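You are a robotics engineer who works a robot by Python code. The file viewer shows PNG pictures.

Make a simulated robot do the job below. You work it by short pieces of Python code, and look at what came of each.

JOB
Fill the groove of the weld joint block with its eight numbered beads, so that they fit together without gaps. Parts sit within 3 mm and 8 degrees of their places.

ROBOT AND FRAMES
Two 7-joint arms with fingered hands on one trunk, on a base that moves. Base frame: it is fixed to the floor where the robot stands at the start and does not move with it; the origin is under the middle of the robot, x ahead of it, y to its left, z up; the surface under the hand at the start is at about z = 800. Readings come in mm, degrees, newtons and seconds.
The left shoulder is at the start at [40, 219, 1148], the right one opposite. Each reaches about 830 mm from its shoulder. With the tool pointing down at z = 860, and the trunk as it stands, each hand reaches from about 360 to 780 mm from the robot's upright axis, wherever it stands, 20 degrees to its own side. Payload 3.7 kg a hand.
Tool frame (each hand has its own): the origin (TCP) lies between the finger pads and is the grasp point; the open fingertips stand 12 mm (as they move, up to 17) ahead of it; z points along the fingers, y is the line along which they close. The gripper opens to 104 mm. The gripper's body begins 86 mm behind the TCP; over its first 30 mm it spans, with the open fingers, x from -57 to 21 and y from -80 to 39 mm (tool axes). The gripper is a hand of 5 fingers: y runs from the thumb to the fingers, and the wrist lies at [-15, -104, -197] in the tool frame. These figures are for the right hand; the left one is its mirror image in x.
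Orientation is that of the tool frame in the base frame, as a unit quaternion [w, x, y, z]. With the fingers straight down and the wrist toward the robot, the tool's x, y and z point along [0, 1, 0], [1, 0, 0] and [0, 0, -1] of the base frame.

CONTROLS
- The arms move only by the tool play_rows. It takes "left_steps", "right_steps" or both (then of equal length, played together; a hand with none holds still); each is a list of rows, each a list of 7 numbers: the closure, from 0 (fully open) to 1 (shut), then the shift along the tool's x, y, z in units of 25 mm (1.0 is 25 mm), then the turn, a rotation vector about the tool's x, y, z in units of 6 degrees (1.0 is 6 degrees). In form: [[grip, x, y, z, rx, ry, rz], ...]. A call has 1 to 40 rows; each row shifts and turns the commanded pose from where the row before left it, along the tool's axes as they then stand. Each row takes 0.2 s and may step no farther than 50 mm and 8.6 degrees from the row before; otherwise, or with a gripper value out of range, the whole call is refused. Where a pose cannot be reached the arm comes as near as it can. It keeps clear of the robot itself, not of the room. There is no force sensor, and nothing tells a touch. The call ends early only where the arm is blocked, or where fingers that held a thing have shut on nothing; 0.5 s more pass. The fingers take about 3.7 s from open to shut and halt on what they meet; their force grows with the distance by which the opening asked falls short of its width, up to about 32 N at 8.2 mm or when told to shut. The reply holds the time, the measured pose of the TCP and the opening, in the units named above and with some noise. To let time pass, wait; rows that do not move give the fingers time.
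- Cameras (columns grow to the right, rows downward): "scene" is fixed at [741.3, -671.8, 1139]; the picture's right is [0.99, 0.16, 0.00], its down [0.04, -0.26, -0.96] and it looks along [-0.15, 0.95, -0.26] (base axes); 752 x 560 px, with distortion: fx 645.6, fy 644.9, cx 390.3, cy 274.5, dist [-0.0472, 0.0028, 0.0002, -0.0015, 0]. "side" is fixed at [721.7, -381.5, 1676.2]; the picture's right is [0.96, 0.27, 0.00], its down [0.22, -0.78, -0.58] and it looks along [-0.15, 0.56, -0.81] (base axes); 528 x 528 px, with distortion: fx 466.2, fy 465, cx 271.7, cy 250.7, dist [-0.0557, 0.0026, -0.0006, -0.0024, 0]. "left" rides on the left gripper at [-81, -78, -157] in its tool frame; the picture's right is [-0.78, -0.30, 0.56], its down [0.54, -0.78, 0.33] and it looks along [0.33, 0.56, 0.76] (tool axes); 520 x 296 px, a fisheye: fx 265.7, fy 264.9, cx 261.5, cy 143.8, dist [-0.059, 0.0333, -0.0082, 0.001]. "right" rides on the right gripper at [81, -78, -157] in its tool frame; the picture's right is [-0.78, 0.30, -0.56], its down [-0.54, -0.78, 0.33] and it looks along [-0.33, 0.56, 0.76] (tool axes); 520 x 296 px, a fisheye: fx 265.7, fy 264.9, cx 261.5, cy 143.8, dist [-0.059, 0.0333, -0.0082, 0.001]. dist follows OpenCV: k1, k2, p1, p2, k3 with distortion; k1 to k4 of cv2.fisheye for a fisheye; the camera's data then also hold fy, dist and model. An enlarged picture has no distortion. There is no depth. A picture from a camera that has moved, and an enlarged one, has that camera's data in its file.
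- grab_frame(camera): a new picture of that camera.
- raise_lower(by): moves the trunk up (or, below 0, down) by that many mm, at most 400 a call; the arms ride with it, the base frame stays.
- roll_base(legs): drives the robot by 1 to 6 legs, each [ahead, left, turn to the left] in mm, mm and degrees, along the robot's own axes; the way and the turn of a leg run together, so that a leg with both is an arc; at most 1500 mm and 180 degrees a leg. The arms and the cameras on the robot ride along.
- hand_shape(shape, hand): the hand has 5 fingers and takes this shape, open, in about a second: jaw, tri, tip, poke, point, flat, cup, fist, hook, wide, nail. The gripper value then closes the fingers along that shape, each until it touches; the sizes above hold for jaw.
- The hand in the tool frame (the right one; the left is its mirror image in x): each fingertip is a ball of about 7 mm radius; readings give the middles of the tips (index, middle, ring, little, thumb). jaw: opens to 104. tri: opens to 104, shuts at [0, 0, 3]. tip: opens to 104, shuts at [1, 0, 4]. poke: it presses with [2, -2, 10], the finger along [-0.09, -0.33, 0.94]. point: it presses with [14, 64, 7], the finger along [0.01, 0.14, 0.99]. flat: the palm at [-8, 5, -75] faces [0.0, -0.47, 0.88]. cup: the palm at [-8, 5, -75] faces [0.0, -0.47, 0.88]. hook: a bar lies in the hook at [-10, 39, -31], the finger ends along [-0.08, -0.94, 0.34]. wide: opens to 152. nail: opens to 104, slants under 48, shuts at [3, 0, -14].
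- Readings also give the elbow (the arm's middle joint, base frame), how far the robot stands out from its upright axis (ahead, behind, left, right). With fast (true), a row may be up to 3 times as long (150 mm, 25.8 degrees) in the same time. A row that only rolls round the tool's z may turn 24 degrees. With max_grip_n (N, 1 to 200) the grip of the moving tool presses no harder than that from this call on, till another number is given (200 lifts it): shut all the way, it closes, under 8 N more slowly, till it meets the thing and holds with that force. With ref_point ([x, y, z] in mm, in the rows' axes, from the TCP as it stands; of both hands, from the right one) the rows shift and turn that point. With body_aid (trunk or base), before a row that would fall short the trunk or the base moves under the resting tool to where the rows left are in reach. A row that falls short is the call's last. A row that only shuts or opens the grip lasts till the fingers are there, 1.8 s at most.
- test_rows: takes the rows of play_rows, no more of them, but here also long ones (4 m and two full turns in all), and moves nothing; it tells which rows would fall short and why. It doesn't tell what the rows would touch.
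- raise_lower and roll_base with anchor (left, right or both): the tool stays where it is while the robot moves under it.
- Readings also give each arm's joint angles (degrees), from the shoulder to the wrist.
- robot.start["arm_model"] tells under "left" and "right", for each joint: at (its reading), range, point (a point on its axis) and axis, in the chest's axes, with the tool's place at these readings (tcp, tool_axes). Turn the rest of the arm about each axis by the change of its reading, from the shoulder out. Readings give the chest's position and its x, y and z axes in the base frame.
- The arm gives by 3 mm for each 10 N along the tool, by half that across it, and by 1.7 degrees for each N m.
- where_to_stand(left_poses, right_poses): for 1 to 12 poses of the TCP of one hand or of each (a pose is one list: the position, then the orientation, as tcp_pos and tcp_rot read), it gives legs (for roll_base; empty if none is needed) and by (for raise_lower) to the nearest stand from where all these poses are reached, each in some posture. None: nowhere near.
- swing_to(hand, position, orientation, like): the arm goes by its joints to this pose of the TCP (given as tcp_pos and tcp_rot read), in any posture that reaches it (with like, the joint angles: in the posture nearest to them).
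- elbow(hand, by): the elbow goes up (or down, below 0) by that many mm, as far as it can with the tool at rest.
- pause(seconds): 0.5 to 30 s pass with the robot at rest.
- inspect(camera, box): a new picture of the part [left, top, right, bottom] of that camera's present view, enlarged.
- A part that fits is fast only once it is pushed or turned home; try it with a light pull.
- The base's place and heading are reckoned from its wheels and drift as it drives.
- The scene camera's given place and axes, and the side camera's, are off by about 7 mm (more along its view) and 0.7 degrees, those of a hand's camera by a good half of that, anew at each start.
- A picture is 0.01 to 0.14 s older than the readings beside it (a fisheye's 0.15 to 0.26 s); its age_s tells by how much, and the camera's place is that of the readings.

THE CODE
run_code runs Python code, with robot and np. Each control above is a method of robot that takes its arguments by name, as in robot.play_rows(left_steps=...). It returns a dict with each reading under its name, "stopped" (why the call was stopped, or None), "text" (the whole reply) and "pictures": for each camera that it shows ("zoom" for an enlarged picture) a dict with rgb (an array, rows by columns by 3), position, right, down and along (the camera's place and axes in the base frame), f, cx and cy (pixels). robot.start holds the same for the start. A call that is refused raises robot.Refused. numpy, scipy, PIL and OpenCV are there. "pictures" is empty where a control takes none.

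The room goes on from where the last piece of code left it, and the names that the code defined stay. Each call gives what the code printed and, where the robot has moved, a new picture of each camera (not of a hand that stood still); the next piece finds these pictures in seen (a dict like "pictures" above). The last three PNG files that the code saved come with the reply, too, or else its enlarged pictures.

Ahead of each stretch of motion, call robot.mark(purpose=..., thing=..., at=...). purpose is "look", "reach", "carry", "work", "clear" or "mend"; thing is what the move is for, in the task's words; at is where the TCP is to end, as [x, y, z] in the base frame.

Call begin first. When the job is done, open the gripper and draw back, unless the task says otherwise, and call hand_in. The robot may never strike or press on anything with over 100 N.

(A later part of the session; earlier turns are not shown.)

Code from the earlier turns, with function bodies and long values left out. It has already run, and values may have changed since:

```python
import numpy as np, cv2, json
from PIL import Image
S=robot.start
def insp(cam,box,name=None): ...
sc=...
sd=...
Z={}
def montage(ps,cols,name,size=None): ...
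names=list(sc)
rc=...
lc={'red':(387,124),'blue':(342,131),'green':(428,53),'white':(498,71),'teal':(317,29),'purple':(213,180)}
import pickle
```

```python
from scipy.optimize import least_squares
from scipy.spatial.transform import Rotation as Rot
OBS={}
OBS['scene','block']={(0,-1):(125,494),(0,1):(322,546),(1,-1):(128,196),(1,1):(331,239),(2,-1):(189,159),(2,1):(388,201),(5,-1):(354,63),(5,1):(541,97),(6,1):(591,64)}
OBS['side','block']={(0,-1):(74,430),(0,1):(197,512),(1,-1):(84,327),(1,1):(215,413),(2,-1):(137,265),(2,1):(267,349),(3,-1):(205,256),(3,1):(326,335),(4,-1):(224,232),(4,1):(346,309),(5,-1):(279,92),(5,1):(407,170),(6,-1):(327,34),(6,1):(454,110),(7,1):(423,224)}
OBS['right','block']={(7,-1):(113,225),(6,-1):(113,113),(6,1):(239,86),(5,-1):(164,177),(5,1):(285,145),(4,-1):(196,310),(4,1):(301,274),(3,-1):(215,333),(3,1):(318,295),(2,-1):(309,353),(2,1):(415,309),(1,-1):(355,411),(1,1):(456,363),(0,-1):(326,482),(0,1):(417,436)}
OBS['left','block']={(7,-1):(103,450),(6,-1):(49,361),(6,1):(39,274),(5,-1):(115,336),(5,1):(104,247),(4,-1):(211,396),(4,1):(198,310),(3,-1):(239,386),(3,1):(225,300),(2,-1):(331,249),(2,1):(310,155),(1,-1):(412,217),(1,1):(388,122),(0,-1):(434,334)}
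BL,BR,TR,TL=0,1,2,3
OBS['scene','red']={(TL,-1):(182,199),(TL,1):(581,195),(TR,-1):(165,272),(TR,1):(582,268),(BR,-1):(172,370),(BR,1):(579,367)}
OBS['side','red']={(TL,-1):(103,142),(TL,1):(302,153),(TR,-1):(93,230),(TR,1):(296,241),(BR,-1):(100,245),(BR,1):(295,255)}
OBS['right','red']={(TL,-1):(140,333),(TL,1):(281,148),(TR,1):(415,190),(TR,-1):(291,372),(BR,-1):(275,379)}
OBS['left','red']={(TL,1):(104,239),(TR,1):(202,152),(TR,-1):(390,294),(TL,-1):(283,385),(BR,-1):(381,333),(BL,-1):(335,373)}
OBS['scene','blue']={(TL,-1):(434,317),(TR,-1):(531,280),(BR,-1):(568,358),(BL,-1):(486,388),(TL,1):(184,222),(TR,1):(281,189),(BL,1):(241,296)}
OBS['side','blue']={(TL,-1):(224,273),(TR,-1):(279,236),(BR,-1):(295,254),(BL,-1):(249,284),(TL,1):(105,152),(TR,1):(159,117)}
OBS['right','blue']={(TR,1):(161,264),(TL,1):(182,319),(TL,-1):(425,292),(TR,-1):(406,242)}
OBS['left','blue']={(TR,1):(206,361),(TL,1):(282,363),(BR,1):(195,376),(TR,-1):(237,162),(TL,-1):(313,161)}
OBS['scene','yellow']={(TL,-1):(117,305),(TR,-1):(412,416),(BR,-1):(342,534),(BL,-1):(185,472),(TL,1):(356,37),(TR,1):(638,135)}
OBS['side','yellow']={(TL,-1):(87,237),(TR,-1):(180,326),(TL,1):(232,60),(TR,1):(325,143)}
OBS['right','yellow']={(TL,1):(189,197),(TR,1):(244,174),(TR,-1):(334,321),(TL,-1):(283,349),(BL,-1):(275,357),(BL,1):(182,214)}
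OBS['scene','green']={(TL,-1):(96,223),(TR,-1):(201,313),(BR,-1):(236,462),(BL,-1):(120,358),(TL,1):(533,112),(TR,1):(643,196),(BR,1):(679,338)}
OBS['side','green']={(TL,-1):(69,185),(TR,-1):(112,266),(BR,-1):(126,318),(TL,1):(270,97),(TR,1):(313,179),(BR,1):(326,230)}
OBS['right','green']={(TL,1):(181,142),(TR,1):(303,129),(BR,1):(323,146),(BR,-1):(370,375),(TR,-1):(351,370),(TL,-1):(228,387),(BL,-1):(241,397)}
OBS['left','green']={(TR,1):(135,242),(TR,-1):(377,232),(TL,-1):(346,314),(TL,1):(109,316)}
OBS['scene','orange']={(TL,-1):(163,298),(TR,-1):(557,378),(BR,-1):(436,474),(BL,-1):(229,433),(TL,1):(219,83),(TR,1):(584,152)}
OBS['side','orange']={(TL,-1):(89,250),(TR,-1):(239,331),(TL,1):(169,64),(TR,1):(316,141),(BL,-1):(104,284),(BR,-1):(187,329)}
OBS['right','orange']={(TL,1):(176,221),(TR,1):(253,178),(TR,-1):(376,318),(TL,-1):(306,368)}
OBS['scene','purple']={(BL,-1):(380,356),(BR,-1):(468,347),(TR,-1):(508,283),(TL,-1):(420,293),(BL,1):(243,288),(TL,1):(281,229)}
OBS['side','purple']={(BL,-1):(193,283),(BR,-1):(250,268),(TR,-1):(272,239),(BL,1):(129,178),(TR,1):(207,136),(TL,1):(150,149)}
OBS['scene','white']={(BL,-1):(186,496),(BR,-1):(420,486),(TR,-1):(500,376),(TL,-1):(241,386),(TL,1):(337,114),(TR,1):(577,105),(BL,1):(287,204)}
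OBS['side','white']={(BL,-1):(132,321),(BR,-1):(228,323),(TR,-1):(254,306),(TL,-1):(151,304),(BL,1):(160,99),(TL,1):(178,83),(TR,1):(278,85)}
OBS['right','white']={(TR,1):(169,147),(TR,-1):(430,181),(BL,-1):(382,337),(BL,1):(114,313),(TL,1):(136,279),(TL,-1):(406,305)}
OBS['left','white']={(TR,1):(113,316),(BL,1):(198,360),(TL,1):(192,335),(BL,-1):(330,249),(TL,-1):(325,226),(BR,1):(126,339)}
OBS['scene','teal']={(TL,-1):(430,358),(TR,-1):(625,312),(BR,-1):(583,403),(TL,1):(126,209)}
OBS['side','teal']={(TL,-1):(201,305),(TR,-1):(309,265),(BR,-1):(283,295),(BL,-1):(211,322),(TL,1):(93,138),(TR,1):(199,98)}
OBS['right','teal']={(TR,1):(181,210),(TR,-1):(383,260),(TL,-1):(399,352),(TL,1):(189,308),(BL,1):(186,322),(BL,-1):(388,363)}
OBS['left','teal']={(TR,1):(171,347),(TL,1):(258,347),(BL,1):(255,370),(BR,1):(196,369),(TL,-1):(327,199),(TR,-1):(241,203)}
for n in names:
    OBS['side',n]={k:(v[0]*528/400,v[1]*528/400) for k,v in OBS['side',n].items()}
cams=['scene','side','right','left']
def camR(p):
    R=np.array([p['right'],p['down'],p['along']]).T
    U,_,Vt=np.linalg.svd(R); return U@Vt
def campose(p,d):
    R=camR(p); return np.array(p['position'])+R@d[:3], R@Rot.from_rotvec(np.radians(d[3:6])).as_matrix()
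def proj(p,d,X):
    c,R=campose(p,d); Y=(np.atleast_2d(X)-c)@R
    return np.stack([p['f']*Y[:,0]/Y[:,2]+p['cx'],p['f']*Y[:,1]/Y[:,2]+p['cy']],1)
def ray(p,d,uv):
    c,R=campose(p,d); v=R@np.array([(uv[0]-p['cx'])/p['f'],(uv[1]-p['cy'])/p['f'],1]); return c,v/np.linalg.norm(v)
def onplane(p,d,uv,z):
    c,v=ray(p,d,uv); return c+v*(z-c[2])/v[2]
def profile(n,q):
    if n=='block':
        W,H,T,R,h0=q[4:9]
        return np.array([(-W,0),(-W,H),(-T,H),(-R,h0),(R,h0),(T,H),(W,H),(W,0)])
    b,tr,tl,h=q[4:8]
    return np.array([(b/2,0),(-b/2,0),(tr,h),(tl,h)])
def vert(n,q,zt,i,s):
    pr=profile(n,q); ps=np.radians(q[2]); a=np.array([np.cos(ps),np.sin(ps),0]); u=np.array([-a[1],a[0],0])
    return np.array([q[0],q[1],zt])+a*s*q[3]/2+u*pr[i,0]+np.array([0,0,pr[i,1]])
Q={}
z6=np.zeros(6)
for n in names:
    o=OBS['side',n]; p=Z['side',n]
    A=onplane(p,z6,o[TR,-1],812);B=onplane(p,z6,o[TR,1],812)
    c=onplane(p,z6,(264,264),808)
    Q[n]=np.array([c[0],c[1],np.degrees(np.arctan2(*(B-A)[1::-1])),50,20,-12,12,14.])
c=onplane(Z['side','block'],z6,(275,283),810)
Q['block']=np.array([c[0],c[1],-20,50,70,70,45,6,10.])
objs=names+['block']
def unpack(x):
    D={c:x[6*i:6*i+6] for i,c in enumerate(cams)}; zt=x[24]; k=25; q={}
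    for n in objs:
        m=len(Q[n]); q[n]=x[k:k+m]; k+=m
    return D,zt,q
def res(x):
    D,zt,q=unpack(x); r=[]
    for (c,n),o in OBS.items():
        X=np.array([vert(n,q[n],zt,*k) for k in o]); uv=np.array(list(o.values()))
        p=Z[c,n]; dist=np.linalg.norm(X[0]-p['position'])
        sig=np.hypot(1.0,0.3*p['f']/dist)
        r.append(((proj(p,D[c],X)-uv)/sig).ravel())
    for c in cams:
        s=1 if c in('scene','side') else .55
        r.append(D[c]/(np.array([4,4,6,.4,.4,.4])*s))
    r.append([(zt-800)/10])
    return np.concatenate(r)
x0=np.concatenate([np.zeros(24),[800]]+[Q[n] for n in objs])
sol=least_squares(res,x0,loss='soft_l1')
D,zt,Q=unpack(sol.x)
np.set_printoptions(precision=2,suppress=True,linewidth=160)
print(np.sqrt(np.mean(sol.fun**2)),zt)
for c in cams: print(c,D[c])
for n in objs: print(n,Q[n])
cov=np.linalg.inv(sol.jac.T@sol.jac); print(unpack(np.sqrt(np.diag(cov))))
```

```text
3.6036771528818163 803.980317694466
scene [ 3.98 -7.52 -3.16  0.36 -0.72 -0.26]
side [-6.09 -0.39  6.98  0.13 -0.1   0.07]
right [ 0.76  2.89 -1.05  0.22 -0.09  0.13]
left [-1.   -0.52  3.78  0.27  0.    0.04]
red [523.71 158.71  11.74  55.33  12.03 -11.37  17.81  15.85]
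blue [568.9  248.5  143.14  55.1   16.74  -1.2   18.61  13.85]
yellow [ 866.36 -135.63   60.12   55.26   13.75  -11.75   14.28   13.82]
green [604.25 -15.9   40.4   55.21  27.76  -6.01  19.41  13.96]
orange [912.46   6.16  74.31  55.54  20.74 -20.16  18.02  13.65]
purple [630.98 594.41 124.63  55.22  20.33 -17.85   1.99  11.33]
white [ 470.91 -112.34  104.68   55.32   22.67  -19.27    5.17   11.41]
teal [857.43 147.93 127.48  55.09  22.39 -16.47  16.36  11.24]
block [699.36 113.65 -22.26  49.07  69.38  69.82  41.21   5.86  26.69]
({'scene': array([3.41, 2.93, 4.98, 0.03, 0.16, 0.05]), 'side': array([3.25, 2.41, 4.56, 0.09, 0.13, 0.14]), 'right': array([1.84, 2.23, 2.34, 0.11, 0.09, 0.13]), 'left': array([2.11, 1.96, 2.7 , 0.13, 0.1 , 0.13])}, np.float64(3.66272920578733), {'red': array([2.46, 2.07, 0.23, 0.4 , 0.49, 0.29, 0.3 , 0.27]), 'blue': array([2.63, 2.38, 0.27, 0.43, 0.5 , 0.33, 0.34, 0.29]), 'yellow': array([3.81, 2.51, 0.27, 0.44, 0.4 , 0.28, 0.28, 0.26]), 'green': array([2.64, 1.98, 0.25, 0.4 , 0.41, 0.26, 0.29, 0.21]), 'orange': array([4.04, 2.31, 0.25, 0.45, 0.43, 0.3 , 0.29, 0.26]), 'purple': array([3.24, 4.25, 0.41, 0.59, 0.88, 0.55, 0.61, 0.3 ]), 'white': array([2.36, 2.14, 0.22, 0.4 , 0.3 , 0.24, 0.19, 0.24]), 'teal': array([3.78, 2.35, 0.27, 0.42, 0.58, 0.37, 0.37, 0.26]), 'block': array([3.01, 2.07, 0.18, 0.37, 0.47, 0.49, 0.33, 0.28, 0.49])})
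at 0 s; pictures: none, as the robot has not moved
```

```python
for (c,n),o in OBS.items():
    X=np.array([vert(n,Q[n],zt,*k) for k in o]); uv=np.array(list(o.values()))
    e=proj(Z[c,n],D[c],X)-uv
    print(c,n,[(k,tuple(np.round(ee).astype(int).tolist())) for k,ee in zip(o,e) if np.abs(ee).max()>2.5])
```

```text
scene block []
side block [((3, -1), (-16, 0)), ((3, 1), (-13, 0)), ((4, -1), (-15, 0)), ((4, 1), (-13, 1)), ((7, 1), (0, -4))]
right block [((4, -1), (21, 3)), ((4, 1), (22, 0)), ((3, -1), (20, 2)), ((3, 1), (22, 1))]
left block [((4, -1), (18, -30)), ((4, 1), (15, -31)), ((3, -1), (18, -31)), ((3, 1), (16, -32))]
scene red [((2, -1), (1, 3)), ((2, 1), (-5, 3))]
side red [((1, 1), (3, 0))]
right red [((1, -1), (3, 2))]
left red [((1, -1), (-2, 4))]
scene blue [((3, -1), (-1, -4)), ((0, 1), (-5, -4))]
side blue [((2, -1), (-1, 4))]
right blue []
left blue []
scene yellow [((3, -1), (1, -4)), ((3, 1), (-3, 1)), ((2, 1), (-4, 2))]
side yellow []
right yellow []
scene green [((3, 1), (-3, 0))]
side green [((3, -1), (1, -4)), ((2, -1), (-1, 5))]
right green [((2, -1), (0, -3))]
left green []
scene orange [((1, -1), (3, 1)), ((3, 1), (0, 3))]
side orange []
right orange []
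scene purple [((1, -1), (4, -3))]
side purple [((1, -1), (-3, 1)), ((3, 1), (5, -1))]
scene white [((0, 1), (-1, 10))]
side white []
right white []
left white [((3, 1), (0, 3))]
scene teal [((1, -1), (4, -1))]
side teal [((3, -1), (1, 4)), ((1, -1), (-2, -3)), ((0, -1), (-3, -1))]
right teal [((3, 1), (6, 0))]
left teal []
at 0 s; pictures: none, as the robot has not moved
```

```python
def profile(n,q):
    if n=='block':
        W,H,T1,T2,R1,R2,h0=q[4:11]
        return np.array([(-W,0),(-W,H),(T1,H),(R1,h0),(R2,h0),(T2,H),(W,H),(W,0)])
    b,tr,tl,h=q[4:8]
    return np.array([(b/2,0),(-b/2,0),(tr,h),(tl,h)])
Q['block']=np.array(list(Q['block'][:6])+[-41,41,-6,6,12])
x0=np.concatenate([np.zeros(24),[800]]+[Q[n] for n in objs])
sol=least_squares(res,x0,loss='soft_l1')
D,zt,Q=unpack(sol.x)
print(np.sqrt(np.mean(sol.fun**2)),zt)
for c in cams: print(c,D[c])
for n in objs: print(n,Q[n])
```

```text
0.7920281436396772 801.640087255925
scene [ 4.89 -5.84 -4.84  0.37 -0.7  -0.27]
side [-5.82  0.51  5.64  0.17 -0.04  0.05]
right [ 0.42  2.76 -0.33  0.26 -0.15  0.17]
left [-1.49 -0.39  3.79  0.18 -0.08  0.1 ]
red [524.48 160.03  11.76  55.56  12.05 -11.44  17.88  15.93]
blue [569.87 250.25 143.12  55.34  16.85  -1.21  18.7   13.92]
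yellow [ 868.32 -135.42   60.1    55.49   13.82  -11.8    14.33   13.83]
green [605.28 -15.25  40.41  55.43  27.86  -6.01  19.48  14.  ]
orange [914.67   6.9   74.3   55.77  20.82 -20.24  18.09  13.72]
purple [632.27 597.79 124.6   55.45  20.42 -17.92   2.02  11.39]
white [ 471.45 -112.06  104.69   55.51   22.73  -19.34    5.18   11.43]
teal [859.52 149.33 127.44  55.3   22.47 -16.53  16.47  11.29]
block [700.78 114.7  -22.29  49.25  69.66  70.31 -41.95  40.75   5.13  17.13  11.62]
at 0 s; pictures: none, as the robot has not moved
```

```python
def undist(p,uv):
    K=np.array([[p['f'],0,p['cx']],[0,p.get('fy',p['f']),p['cy']],[0,0,1]])
    uv=np.array(uv,float).reshape(-1,1,2)
    if p.get('model')=='fisheye': n=cv2.fisheye.undistortPoints(uv,K,np.array(p['dist']))
    elif p.get('model')=='radial': n=cv2.undistortPoints(uv,K,np.array(p['dist']))
    else: return uv.reshape(-1,2)
    n=n.reshape(-1,2); return n*p['f']+[p['cx'],p['cy']]
P0=S['pictures']
def pl(c,uv,z,P=None):
    p=(P or P0)[c]; return onplane(p,D[c],undist(p,uv)[0],z)
for nm,uv in dict(nr=(140,402),fr=(441,521),nl=(316,82),fl=(499,125)).items(): print(nm,pl('side',uv,zt))
print('scene nr',pl('scene',(124,476),zt))
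for nm,uv,z in [('ydisc',(266,208),812),('rdisc',(321,186),812),('gdisc',(318,167),812),('tray',(338,232),830),('tray',(453,270),830),('tray',(476,174),830),('tray',(376,147),830),('box',(331,122),835),('box',(352,124),835),('cloth',(265,402),803),('cloth',(310,436),803),('cloth',(406,410),803),('cloth',(404,345),810),('cloth',(380,332),830),('cloth',(320,352),810)]: print(nm,pl('side',uv,z))
for z in (200,250,300):
    print(z,[pl('side',uv,z)[:2] for uv in [(167,350),(140,312),(100,301),(110,443),(60,448),(20,415)]])
a=insp('side',[0,240,220,480]); b=insp('scene',[0,0,380,285]); c=insp('left',[400,170,520,296]); d=insp('side',[0,0,264,264])
montage([a,b,c,d],2,'rob.png')
```

```text
nr [ 403.03 -179.61  801.64]
fr [ 965.7  -234.5   801.64]
nl [508.73 894.66 801.64]
fl [1069.97  839.06  801.64]
scene nr [ 404.4  -185.57  801.64]
ydisc [502.45 337.57 812.  ]
rdisc [616.65 445.6  812.  ]
gdisc [595.1  510.76 812.  ]
tray [686.15 296.22 830.  ]
tray [949.07 259.22 830.  ]
tray [995.05 578.04 830.  ]
tray [731.54 608.71 830.  ]
box [596.31 671.82 835.  ]
box [654.24 679.25 835.  ]
cloth [ 629.12 -116.94  803.  ]
cloth [ 724.22 -155.36  803.  ]
cloth [886.82 -63.65 803.  ]
cloth [867.1   63.75 810.  ]
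cloth [813.99  69.2  830.  ]
cloth [707.32   5.4  810.  ]
200 [array([200.88, 148.26]), array([ 51.03, 257.78]), array([-108.98,  259.95]), array([ 151.44, -182.37]), array([  11.37, -238.74]), array([-162.36, -185.53])]
250 [array([218.36, 130.3 ]), array([ 73.61, 236.1 ]), array([-80.97, 238.19]), array([ 170.6, -189.1]), array([  35.29, -243.55]), array([-132.54, -192.15])]
300 [array([235.84, 112.34]), array([ 96.18, 214.42]), array([-52.96, 216.43]), array([ 189.76, -195.82]), array([  59.21, -248.36]), array([-102.71, -198.77])]
at 0 s; pictures: rob.png
```

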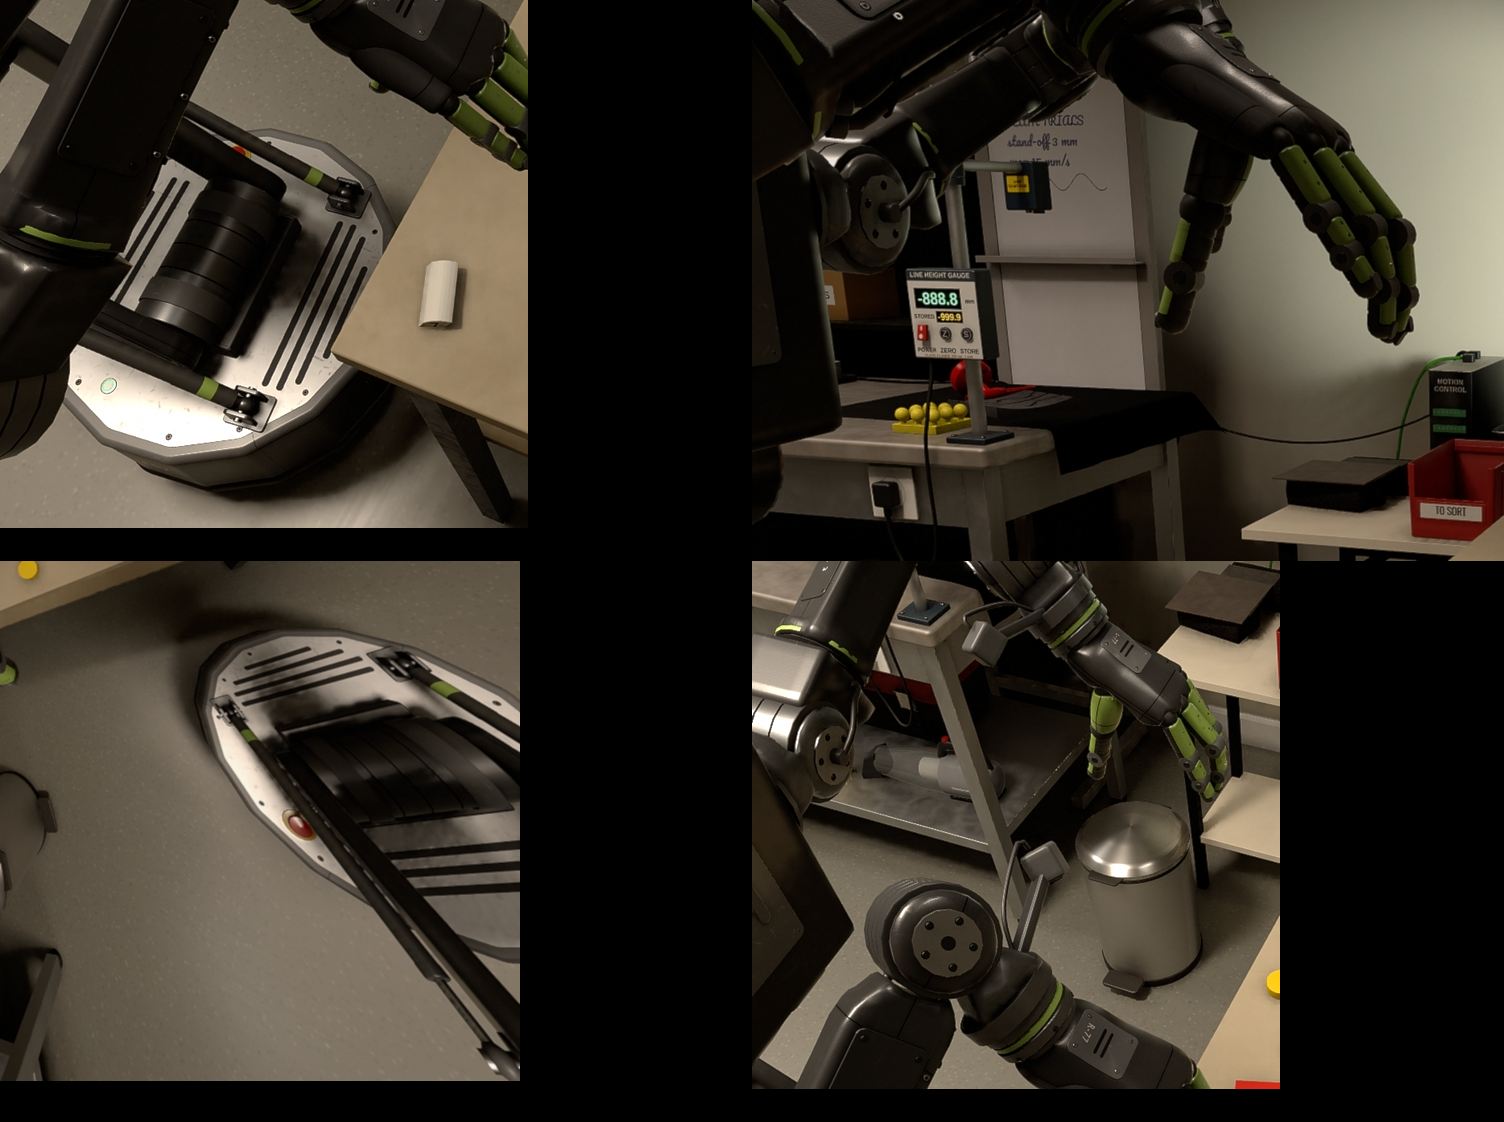

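```python
AM=S['arm_model']
def rodr(a,t):
    K=np.array([[0,-a[2],a[1]],[a[2],0,-a[0]],[-a[1],a[0],0]]); return np.eye(3)+np.sin(t)*K+(1-np.cos(t))*K@K
MOD={h:dict(at=np.array(m['at']),rng=np.array(m['range']),pt=np.array(m['point']),ax=np.array(m['axis'])/np.linalg.norm(m['axis'],axis=1)[:,None],tcp=np.array(m['tcp']),R=np.array(m['tool_axes']).T) for h,m in AM.items()}
def fk(h,q,full=False):
    m=MOD[h]; R=np.eye(3); t=np.zeros(3); pts=[];axs=[]
    for i in range(7):
        pts.append(R@m['pt'][i]+t); axs.append(R@m['ax'][i])
        Ri=rodr(m['ax'][i],np.radians(q[i]-m['at'][i])); ti=m['pt'][i]-Ri@m['pt'][i]
        t=R@ti+t; R=R@Ri
    p=R@m['tcp']+t; Rt=R@m['R']
    return (p,Rt,np.array(pts),np.array(axs)) if full else (p,Rt)
def ik(h,p,Rt,q0,margin=4,it=80):
    m=MOD[h]; q=np.array(q0,float); lo=m['rng'][:,0]+margin; hi=m['rng'][:,1]-margin
    for k in range(it):
        pp,RR,pts,axs=fk(h,q,True)
        e=np.r_[(p-pp)/300,Rot.from_matrix(Rt@RR.T).as_rotvec()]
        if np.linalg.norm(e)<1e-3: return q,True
        J=np.vstack([np.cross(axs,pp-pts).T/300,axs.T])
        free=np.ones(7,bool)
        for _ in range(2):
            Jf=J*free; dq=np.degrees(Jf.T@np.linalg.solve(Jf@Jf.T+1e-3*np.eye(6),e))
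            bad=((q<=lo+1e-6)&(dq<0))|((q>=hi-1e-6)&(dq>0))
            if not bad.any(): break
            free&=~bad
        dq*=min(1,20/max(1e-9,np.abs(dq).max())); q=np.clip(q+dq,lo,hi)
    return q,False
def Rtool(head,tilt=0):
    a=np.radians(head); y=np.array([np.cos(a),np.sin(a),0]); z=np.array([0,0,-1.]); return np.array([np.cross(y,z),y,z]).T@rodr(np.array([0,1,0]),np.radians(tilt))
def Rz(d): return rodr(np.array([0,0,1.]),np.radians(d))
rng=np.random.default_rng(0)
def reach(h,pos,head,base=(0,0,0),zc=1146.5,n=6,tilt=0):
    Rb=Rz(base[2]); p=Rb.T@(np.array(pos)-[base[0],base[1],zc]); Rt=Rb.T@Rtool(head,tilt)
    m=MOD[h]
    w=p+Rt@(m['R'].T@(m['pt'][5]-m['tcp']))
    if np.linalg.norm(w-m['pt'][1])>625: return None
    for k in range(n):
        q0=m['at'] if k==0 else rng.uniform(m['rng'][:,0],m['rng'][:,1])*0.7
        q,ok=ik(h,p,Rt,q0,it=40)
        if ok: return q
    return None
for h in MOD:
    m=MOD[h]; print(h,m['R'].T@(m['pt'][5]-m['tcp']),[round(np.linalg.norm(fk(h,np.r_[m['at'][:3],e,m['at'][4:]],True)[2][5]-m['pt'][1])) for e in (2,10,20,30,45,60,90,120,144)])
import time;t0=time.time()
for pos in [(300,100),(300,300),(450,-100),(450,100),(450,300),(600,-100),(600,100),(600,300),(700,115),(524,160)]:
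    print(pos,''.join('#' if reach('left',(*pos,810),hd) is not None else '.' for hd in range(-270,91,15)))
print(list(range(-270,91,15)),time.time()-t0)
```

```text
left [  15.07 -104.51 -197.29] [611, 611, 608, 600, 579, 548, 460, 340, 228]
right [ -14.95 -104.4  -197.33] [611, 611, 608, 600, 579, 548, 460, 340, 228]
(300, 100) .#..##.##.#####....###.##
(300, 300) ##.###############.....##
(450, -100) ........#.#######.###.#..
(450, 100) ##.#..###################
(450, 300) #########################
(600, -100) .............#######.....
(600, 100) #...........#############
(600, 300) ##...........############
(700, 115) ................#####....
(524, 160) .########################
[-270, -255, -240, -225, -210, -195, -180, -165, -150, -135, -120, -105, -90, -75, -60, -45, -30, -15, 0, 15, 30, 45, 60, 75, 90] 4.682909965515137
at 0 s; pictures: none, as the robot has not moved
```

```python
print('leg',pl('side',(216,478),0),pl('side',(222,470),0))
BH=Q['block'][2]
goal={'red':BH+180,'blue':BH+180,'yellow':BH+180,'green':BH,'orange':BH,'purple':BH,'white':BH,'teal':BH}
def wrap(a): return (a+180)%360-180
def wd(h,pos,head,base,zc=1146.5):
    Rb=Rz(base[2]); p=Rb.T@(np.array(pos)-[base[0],base[1],zc]); Rt=Rb.T@Rtool(head); m=MOD[h]
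    return np.linalg.norm(p+Rt@(m['R'].T@(m['pt'][5]-m['tcp']))-m['pt'][1])
for base in [(0,0,0),(150,50,-5),(230,150,-5),(270,200,-15),(280,200,-30),(280,200,-45),(250,150,15)]:
    print(base,'place',[round(wd(h,(*Q['block'][:2],825),hd,base)) for h in('left','right') for hd in (BH,BH+180)])
    for n in names:
        hd=wrap(BH-(goal[n]-Q[n][2]))
        print('   ',n,round(hd),[round(wd(h,(*Q[n][:2],808),k,base)) for h in('left','right') for k in (hd,hd+180)])
def quat(R):
    q=Rot.from_matrix(R).as_quat(); return [float(q[3]),*map(float,q[:3])]
for n in ['yellow','orange','teal']:
    hd=wrap(BH-(goal[n]-Q[n][2]))
    for h in ('left','right'):
        r=robot.where_to_stand(**{h+'_poses':[[*map(float,Q[n][:2]),812.]+quat(Rtool(hd))]}); print(n,h,r['text'])
```

```text
leg [ 463.46 -161.75    0.  ] [ 474.51 -132.75    0.  ]
(0, 0, 0) place [587, 780, 678, 834]
    red -168 [611, 412, 732, 537]
    blue -37 [491, 624, 696, 766]
    yellow -120 [946, 892, 899, 804]
    green 40 [576, 695, 532, 712]
    orange 74 [900, 937, 883, 961]
    purple 125 [716, 738, 1006, 1047]
    white 105 [638, 498, 495, 465]
    teal 127 [899, 783, 955, 879]
(150, 50, -5) place [432, 631, 546, 697]
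    red -168 [457, 278, 602, 417]
    blue -37 [327, 468, 583, 634]
    yellow -120 [805, 780, 764, 678]
    green 40 [477, 555, 401, 577]
    orange 74 [766, 780, 749, 823]
    purple 125 [548, 589, 887, 945]
    white 105 [572, 397, 373, 337]
    teal 127 [747, 618, 818, 745]
(230, 150, -5) place [397, 602, 428, 591]
    red -168 [420, 286, 483, 300]
    blue -37 [255, 428, 461, 515]
    yellow -120 [782, 791, 675, 619]
    green 40 [512, 539, 320, 470]
    orange 74 [753, 733, 668, 718]
    purple 125 [440, 466, 761, 823]
    white 105 [629, 433, 329, 238]
    teal 127 [710, 554, 716, 628]
(270, 200, -15) place [361, 561, 405, 578]
    red -168 [382, 290, 456, 269]
    blue -37 [208, 387, 420, 490]
    yellow -120 [742, 773, 673, 633]
    green 40 [516, 509, 327, 457]
    orange 74 [720, 679, 670, 706]
    purple 125 [361, 393, 722, 777]
    white 105 [645, 442, 352, 230]
    teal 127 [662, 493, 706, 605]
(280, 200, -30) place [302, 497, 441, 621]
    red -168 [323, 259, 489, 296]
    blue -37 [166, 328, 438, 525]
    yellow -120 [678, 715, 719, 680]
    green 40 [473, 450, 371, 499]
    orange 74 [658, 615, 718, 749]
    purple 125 [323, 389, 743, 786]
    white 105 [607, 404, 394, 268]
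    teal 127 [597, 431, 750, 642]
(280, 200, -45) place [251, 442, 481, 668]
    red -168 [273, 228, 525, 327]
    blue -37 [146, 277, 455, 561]
    yellow -120 [622, 659, 771, 737]
    green 40 [427, 396, 424, 545]
    orange 74 [602, 563, 772, 796]
    purple 125 [314, 411, 761, 788]
    white 105 [563, 363, 449, 315]
    teal 127 [544, 385, 799, 681]
(250, 150, 15) place [448, 653, 343, 496]
    red -168 [470, 321, 400, 241]
    blue -37 [304, 479, 404, 430]
    yellow -120 [832, 834, 581, 537]
    green 40 [545, 587, 242, 379]
    orange 74 [802, 787, 576, 624]
    purple 125 [489, 500, 692, 773]
    white 105 [655, 464, 270, 170]
    teal 127 [762, 608, 621, 539]
yellow left legs: [[525.0, -525.0, 0.0]]
by: 0.0
yellow right legs: [[375.0, 150.0, 0.0], [0.0, 0.0, 15.0]]
by: 0.0
orange left legs: [[375.0, -450.0, 0.0]]
by: -100.0
orange right legs: [[375.0, 150.0, 0.0]]
by: -100.0
teal left legs: [[375.0, 150.0, 0.0], [0.0, 0.0, -30.0]]
by: 0.0
teal right legs: [[450.0, 300.0, 0.0]]
by: 0.0
at 0 s; pictures: scene, side
```

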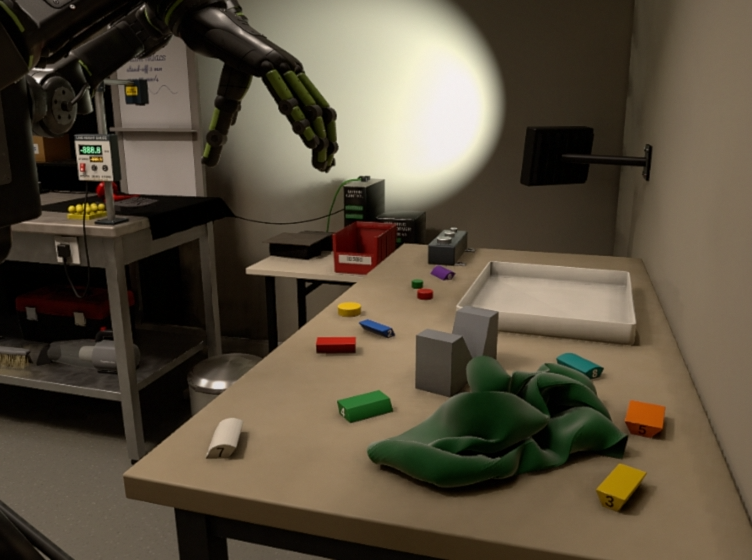

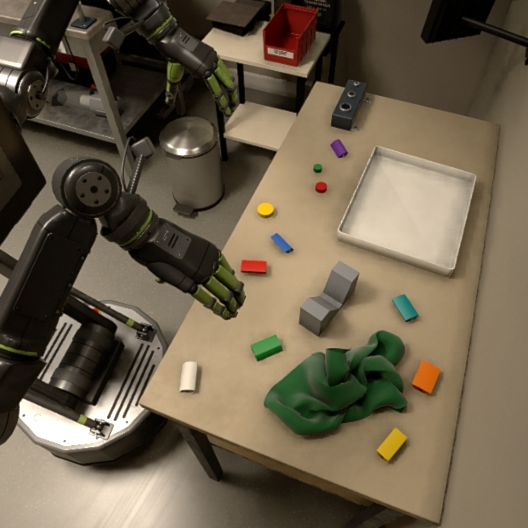

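```python
def wloc(h,pos,head,base,zc):
    Rb=Rz(base[2]); p=Rb.T@(np.array(pos)-[base[0],base[1],zc]); Rt=Rb.T@Rtool(head); m=MOD[h]
    return p,p+Rt@(m['R'].T@(m['pt'][5]-m['tcp']))
def marg(h,pos,head,base,zc):
    p,w=wloc(h,pos,head,base,zc); d=np.linalg.norm(w-MOD[h]['pt'][1])
    body=np.hypot(max(w[0]-110,0),max(abs(w[1])-200,0))-110
    return min(600-d,d-270,body,w[0]-40)
out=[]
for x in range(140,321,20):
  for y in range(-100,401,25):
    if np.hypot(x-432,y+118)<300: continue
    if x>403+(y+180)*0.098-170: continue
    for hd0 in range(-70,71,10):
      for zc in (1146,1190,1230):
        base=(x,y,hd0); ms=[];ch=[]
        pm={(h,v):marg(h,(*Q['block'][:2],840),BH+v,base,zc) for h in MOD for v in (0,180)}
        for n in names:
            hd=wrap(BH-(goal[n]-Q[n][2]))
            o=max((min(pm[h,v],marg(h,(*Q[n][:2],810),hd+v,base,zc)),h[0],v) for h in MOD for v in (0,180))
            ms.append(o[0]);ch.append((o[1],o[2],round(o[0])))
            if o[0]<-10: break
        out.append((min(ms),base,zc,ch))
out.sort(key=lambda o:-o[0])
for o in out[:12]: print(o)
print()
for o in [o for o in out if o[1][2]>=0][:12]: print(o)
```

```text
(np.float64(30.27840866062695), (260, 200, 20), 1190, [('l', 0, 87), ('r', 180, 125), ('r', 180, 52), ('r', 180, 89), ('r', 0, 30), ('l', 0, 98), ('r', 0, 35), ('r', 180, 99)])
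(np.float64(29.26826553919608), (260, 175, 20), 1190, [('l', 0, 98), ('r', 180, 129), ('r', 180, 62), ('r', 180, 94), ('r', 0, 34), ('l', 0, 95), ('r', 0, 29), ('r', 180, 87)])
(np.float64(25.057560784543966), (260, 225, 20), 1190, [('l', 0, 74), ('r', 180, 113), ('r', 180, 41), ('r', 180, 86), ('r', 0, 25), ('l', 0, 89), ('r', 0, 25), ('r', 180, 109)])
(np.float64(23.815943632453354), (240, 200, 20), 1146, [('l', 0, 84), ('r', 180, 122), ('r', 180, 48), ('r', 180, 87), ('r', 0, 24), ('l', 0, 95), ('r', 0, 32), ('r', 180, 96)])
(np.float64(22.95896060729433), (260, 150, 20), 1230, [('l', 0, 93), ('r', 180, 109), ('r', 180, 57), ('r', 180, 109), ('r', 0, 23), ('l', 0, 73), ('r', 0, 41), ('r', 180, 60)])
(np.float64(21.077316272589044), (220, 175, 30), 1146, [('l', 0, 50), ('r', 180, 114), ('r', 180, 59), ('r', 180, 77), ('r', 0, 23), ('l', 0, 34), ('r', 0, 21), ('r', 180, 105)])
(np.float64(21.077316272589044), (220, 175, 30), 1190, [('r', 0, 42), ('r', 180, 127), ('r', 180, 46), ('r', 180, 97), ('r', 0, 23), ('l', 0, 22), ('r', 0, 21), ('r', 180, 91)])
(np.float64(20.105836560807575), (260, 175, 20), 1230, [('l', 0, 82), ('r', 180, 115), ('r', 180, 47), ('r', 180, 115), ('r', 0, 20), ('l', 0, 79), ('r', 0, 55), ('r', 180, 72)])
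(np.float64(18.80386575650141), (240, 225, 20), 1146, [('l', 0, 71), ('r', 180, 110), ('r', 180, 36), ('r', 180, 84), ('r', 0, 19), ('l', 0, 96), ('r', 0, 22), ('r', 180, 106)])
(np.float64(18.355538840687814), (240, 150, 20), 1190, [('l', 0, 92), ('r', 180, 105), ('r', 180, 54), ('r', 180, 105), ('r', 0, 18), ('l', 0, 70), ('r', 0, 24), ('r', 180, 59)])
(np.float64(16.712031204964433), (260, 250, 20), 1190, [('l', 0, 60), ('r', 180, 103), ('r', 180, 28), ('r', 180, 85), ('r', 0, 17), ('l', 0, 81), ('r', 0, 17), ('r', 180, 118)])
(np.float64(16.25680819690028), (240, 150, 30), 1190, [('l', 0, 64), ('r', 180, 130), ('r', 180, 74), ('r', 180, 85), ('r', 0, 40), ('l', 0, 34), ('r', 0, 16), ('r', 180, 96)])

(np.float64(30.27840866062695), (260, 200, 20), 1190, [('l', 0, 87), ('r', 180, 125), ('r', 180, 52), ('r', 180, 89), ('r', 0, 30), ('l', 0, 98), ('r', 0, 35), ('r', 180, 99)])
(np.float64(29.26826553919608), (260, 175, 20), 1190, [('l', 0, 98), ('r', 180, 129), ('r', 180, 62), ('r', 180, 94), ('r', 0, 34), ('l', 0, 95), ('r', 0, 29), ('r', 180, 87)])
(np.float64(25.057560784543966), (260, 225, 20), 1190, [('l', 0, 74), ('r', 180, 113), ('r', 180, 41), ('r', 180, 86), ('r', 0, 25), ('l', 0, 89), ('r', 0, 25), ('r', 180, 109)])
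(np.float64(23.815943632453354), (240, 200, 20), 1146, [('l', 0, 84), ('r', 180, 122), ('r', 180, 48), ('r', 180, 87), ('r', 0, 24), ('l', 0, 95), ('r', 0, 32), ('r', 180, 96)])
(np.float64(22.95896060729433), (260, 150, 20), 1230, [('l', 0, 93), ('r', 180, 109), ('r', 180, 57), ('r', 180, 109), ('r', 0, 23), ('l', 0, 73), ('r', 0, 41), ('r', 180, 60)])
(np.float64(21.077316272589044), (220, 175, 30), 1146, [('l', 0, 50), ('r', 180, 114), ('r', 180, 59), ('r', 180, 77), ('r', 0, 23), ('l', 0, 34), ('r', 0, 21), ('r', 180, 105)])
(np.float64(21.077316272589044), (220, 175, 30), 1190, [('r', 0, 42), ('r', 180, 127), ('r', 180, 46), ('r', 180, 97), ('r', 0, 23), ('l', 0, 22), ('r', 0, 21), ('r', 180, 91)])
(np.float64(20.105836560807575), (260, 175, 20), 1230, [('l', 0, 82), ('r', 180, 115), ('r', 180, 47), ('r', 180, 115), ('r', 0, 20), ('l', 0, 79), ('r', 0, 55), ('r', 180, 72)])
(np.float64(18.80386575650141), (240, 225, 20), 1146, [('l', 0, 71), ('r', 180, 110), ('r', 180, 36), ('r', 180, 84), ('r', 0, 19), ('l', 0, 96), ('r', 0, 22), ('r', 180, 106)])
(np.float64(18.355538840687814), (240, 150, 20), 1190, [('l', 0, 92), ('r', 180, 105), ('r', 180, 54), ('r', 180, 105), ('r', 0, 18), ('l', 0, 70), ('r', 0, 24), ('r', 180, 59)])
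(np.float64(16.712031204964433), (260, 250, 20), 1190, [('l', 0, 60), ('r', 180, 103), ('r', 180, 28), ('r', 180, 85), ('r', 0, 17), ('l', 0, 81), ('r', 0, 17), ('r', 180, 118)])
(np.float64(16.25680819690028), (240, 150, 30), 1190, [('l', 0, 64), ('r', 180, 130), ('r', 180, 74), ('r', 180, 85), ('r', 0, 40), ('l', 0, 34), ('r', 0, 16), ('r', 180, 96)])
at 0 s; pictures: none, as the robot has not moved
```

```python
def Rq(q): return Rot.from_quat([q[1],q[2],q[3],q[0]]).as_matrix()
def rows_from(p0,R0,poses,grips):
    rows=[];p=np.array(p0,float);R=R0
    for k,(pp,RR) in enumerate(poses):
        g=grips[k] if np.ndim(grips) else grips
        rows.append([float(g),*map(float,R.T@(np.array(pp)-p)/25),*map(float,np.degrees(Rot.from_matrix(R.T@RR).as_rotvec())/6)])
        p=np.array(pp,float);R=RR
    return rows
def vtest(h,wps,base,dz=0):
    Rb=Rz(base[2]); p0=np.array(S[h+'_tcp_pos']);R0=Rq(S[h+'_tcp_rot'])
    poses=[];pp=p0;hp=0;lab=[]
    for i,(pos,hd) in enumerate(wps):
        p=Rb.T@(np.array(pos)-[base[0],base[1],dz]); hd=hd-base[2]
        m=max(1,int(np.ceil(abs(hd-hp)/45)))
        for k in range(1,m+1):
            poses.append((pp+(p-pp)*k/m,Rtool(hp+(hd-hp)*k/m)));lab.append(i)
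        pp=p;hp=hd
    r=robot.test_rows(**{h+'_steps':rows_from(p0,R0,poses,0)})
    return r['text'],lab
base=(260,175,20)
B=Q['block'][:2]
for n in names:
    rot=wrap(goal[n]-Q[n][2])
    for h in ('left','right'):
        for ph in (BH,BH+180) if h=='right' else (BH,):
            hd=ph-rot
            if hd-20>215: continue
            if marg(h,(*Q[n][:2],810),hd,base,1146)<-10: continue
            t,lab=vtest(h,[((*Q[n][:2],900),hd),((*Q[n][:2],812),hd),((*Q[n][:2],900),hd),((*B,900),ph),((*B,825),ph)],base)
            print(n,h,round(hd),round(ph),lab,t[:420].replace('\n',' | '))
```

```text
red left -168 -22 [0, 0, 0, 0, 0, 1, 2, 3, 3, 3, 3, 4] left hand would fall short: row 4, 5, 6, 7, 8, 9, 10, 11, 12 (row 4: joint 1, 2 at its end (1 is at the shoulder); short by 63.0 mm and 25.0 degrees; another posture of the arm reaches the last pose; with body_aid the robot looks for a place from which the rows are in reach) | left fingertips at the last pose, as now bent (base frame): [[432.0, -251.0, 822.0], [444.0, -240.0, 822.0], [456.0, -228.0, 826.0], [464.0, -21
red right -168 -22 [0, 0, 0, 0, 0, 1, 2, 3, 3, 3, 3, 4] every row is in reach | right fingertips at the last pose, as now bent (base frame): [[440.0, -244.0, 822.0], [429.0, -258.0, 821.0], [418.0, -270.0, 825.0], [406.0, -280.0, 844.0], [349.0, -170.0, 824.0]]
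blue left -37 -22 [0, 0, 1, 2, 3, 4] left hand would fall short: row 2, 3, 4, 5, 6 (row 2: joint 1, 2 at its end (1 is at the shoulder); short by 72.0 mm and 10.0 degrees; another posture of the arm reaches the last pose; with body_aid the robot looks for a place from which the rows are in reach) | left fingertips at the last pose, as now bent (base frame): [[432.0, -252.0, 822.0], [444.0, -240.0, 822.0], [456.0, -228.0, 826.0], [464.0, -215.0, 845.0], [3
blue right -37 -22 [0, 0, 1, 2, 3, 4] every row is in reach | right fingertips at the last pose, as now bent (base frame): [[440.0, -244.0, 822.0], [429.0, -258.0, 821.0], [418.0, -270.0, 825.0], [406.0, -280.0, 844.0], [349.0, -170.0, 823.0]]
blue right 143 158 [0, 0, 0, 1, 2, 3, 4] right hand would fall short: row 2, 3, 4, 5, 6, 7 (row 2: joint 7 at its end (1 is at the shoulder); short by 30.0 mm and 14.0 degrees; another posture of the arm reaches the last pose; with body_aid the robot looks for a place from which the rows are in reach) | right fingertips at the last pose, as now bent (base frame): [[346.0, -175.0, 822.0], [357.0, -162.0, 821.0], [368.0, -149.0, 825.0], [380.0, -140.0, 845.0], 
yellow right -120 -22 [0, 0, 0, 0, 1, 2, 3, 3, 3, 4] every row is in reach | right fingertips at the last pose, as now bent (base frame): [[440.0, -244.0, 822.0], [429.0, -258.0, 821.0], [418.0, -270.0, 825.0], [406.0, -280.0, 844.0], [349.0, -170.0, 823.0]]
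yellow right 60 158 [0, 1, 2, 3, 3, 3, 4] right hand would fall short: row 1, 2, 3, 4, 5, 6, 7 (row 1: joint 7 at its end (1 is at the shoulder); short by 186.0 mm and 16.0 degrees; another posture of the arm reaches the last pose; with body_aid the robot looks for a place from which the rows are in reach) | right fingertips at the last pose, as now bent (base frame): [[346.0, -175.0, 822.0], [357.0, -162.0, 821.0], [368.0, -149.0, 825.0], [380.0, -140.0, 844.
green left 40 -22 [0, 1, 2, 3, 3, 4] left hand would fall short: row 1, 2, 3, 4, 5, 6 (row 1: joint 2 at its end (1 is at the shoulder); short by 421.0 mm and 14.0 degrees; another posture of the arm reaches the last pose; with body_aid the robot looks for a place from which the rows are in reach) | left fingertips at the last pose, as now bent (base frame): [[432.0, -252.0, 823.0], [444.0, -240.0, 822.0], [456.0, -228.0, 826.0], [464.0, -215.0, 845.0], [
green right 220 158 [0, 0, 0, 0, 0, 1, 2, 3, 3, 4] right hand would fall short: row 2, 3, 4, 5, 6, 7, 8, 9, 10 (row 2: joint 7 at its end (1 is at the shoulder); short by 51.0 mm and 26.0 degrees; another posture of the arm reaches the last pose; with body_aid the robot looks for a place from which the rows are in reach) | right fingertips at the last pose, as now bent (base frame): [[346.0, -175.0, 823.0], [357.0, -162.0, 822.0], [368.0, -149.0, 826.0], [380.0, -140.0
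orange right 74 -22 [0, 0, 1, 2, 3, 3, 3, 4] right hand would fall short: row 2, 3, 4, 5 (row 2: joint 7 at its end (1 is at the shoulder); short by 157.0 mm and 23.0 degrees; another posture of the arm reaches the last pose; with body_aid the robot looks for a place from which the rows are in reach) | right fingertips at the last pose, as now bent (base frame): [[440.0, -244.0, 822.0], [429.0, -258.0, 821.0], [418.0, -270.0, 825.0], [406.0, -280.0, 844.0], [349.
purple left 125 -22 [0, 0, 0, 1, 2, 3, 3, 3, 3, 4] left hand would fall short: row 3, 4, 5, 6, 7, 8, 9, 10 (row 3: joint 1, 2 at its end (1 is at the shoulder); short by 34.0 mm and 14.0 degrees; another posture of the arm reaches the last pose; with body_aid the robot looks for a place from which the rows are in reach) | left fingertips at the last pose, as now bent (base frame): [[432.0, -251.0, 823.0], [444.0, -240.0, 822.0], [456.0, -228.0, 826.0], [464.0, -215.0, 
white right 105 -22 [0, 0, 1, 2, 3, 3, 3, 4] right hand would fall short: row 1, 2, 3, 4, 5, 6, 7, 8 (row 1: joint 4 at its end (1 is at the shoulder); short by 24.0 mm and 3.0 degrees; another posture of the arm reaches the last pose; with body_aid the robot looks for a place from which the rows are in reach) | right fingertips at the last pose, as now bent (base frame): [[440.0, -245.0, 822.0], [429.0, -258.0, 821.0], [418.0, -270.0, 825.0], [406.0, -280.0, 844
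teal right 127 -22 [0, 0, 0, 1, 2, 3, 3, 3, 3, 4] right hand would fall short: row 2, 3, 4, 5, 6, 7 (row 2: joint 7 at its end (1 is at the shoulder); short by 64.0 mm and 27.0 degrees; another posture of the arm reaches the last pose; with body_aid the robot looks for a place from which the rows are in reach) | right fingertips at the last pose, as now bent (base frame): [[440.0, -244.0, 822.0], [429.0, -258.0, 821.0], [418.0, -270.0, 825.0], [406.0, -280.0, 844.0],
at 0 s; pictures: scene, side
```

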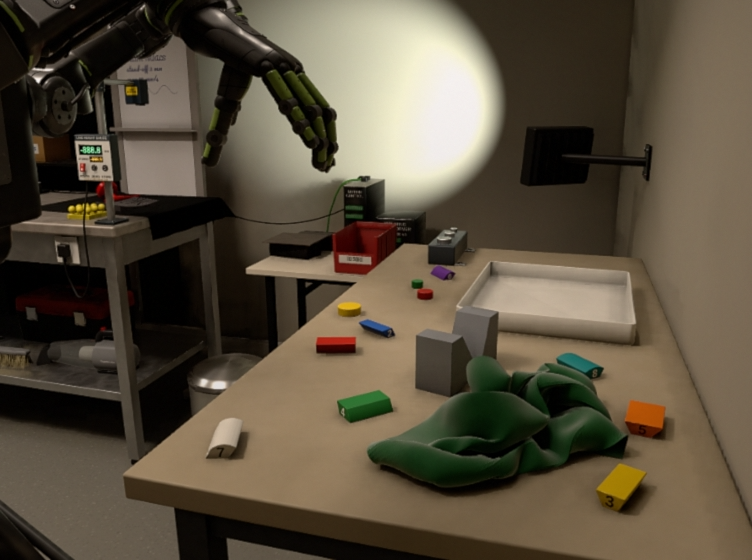

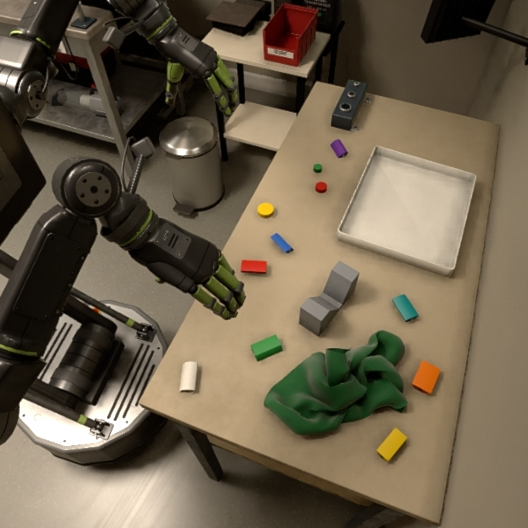

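```python
def frame(q):
    ps=np.radians(q[2]); a=np.array([np.cos(ps),np.sin(ps),0]); return a,np.array([-a[1],a[0],0])
def rectify(p,d,O,e1,e2,r1,r2,sc=10,grid=5,gain=1.0):
    g1=np.arange(r1[0],r1[1],1/sc);g2=np.arange(r2[1],r2[0],-1/sc)
    G1,G2=np.meshgrid(g1,g2); X=O+G1[...,None]*e1+G2[...,None]*e2
    uv=proj(p,d,X.reshape(-1,3)).reshape(*G1.shape,2).astype(np.float32)
    im=cv2.remap(p['rgb'],uv[...,0],uv[...,1],cv2.INTER_CUBIC)
    im=(255*np.clip(im/255*gain,0,1)**0.7).astype(np.uint8)
    if grid:
        for x in range(int(np.ceil(r1[0]/grid))*grid,int(r1[1]),grid):
            for y in range(int(np.ceil(r2[0]/grid))*grid,int(r2[1]),grid):
                cv2.circle(im,(int(round((x-r1[0])*sc)),int(round((r2[1]-y)*sc))),2 if (x==0 or y==0) else 1,(255,255,255),-1)
    return im
ims=[]
for c,n,s in [('scene','teal',-1),('side','teal',-1),('left','teal',1),('left','red',-1),('scene','blue',-1),('scene','yellow',-1),('scene','green',-1),('scene','orange',-1),('scene','purple',-1),('scene','white',-1),('side','purple',-1),('side','blue',-1)]:
    q=Q[n];a,u=frame(q);O=np.array([q[0],q[1],zt])+a*s*q[3]/2
    ims.append(rectify(Z[c,n],D[c],O,-u,np.array([0,0,1.]),(-25,25),(-5,22)))
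montage(ims,3,'rect.png')
```

```text
at 0 s; pictures: rect.png
```

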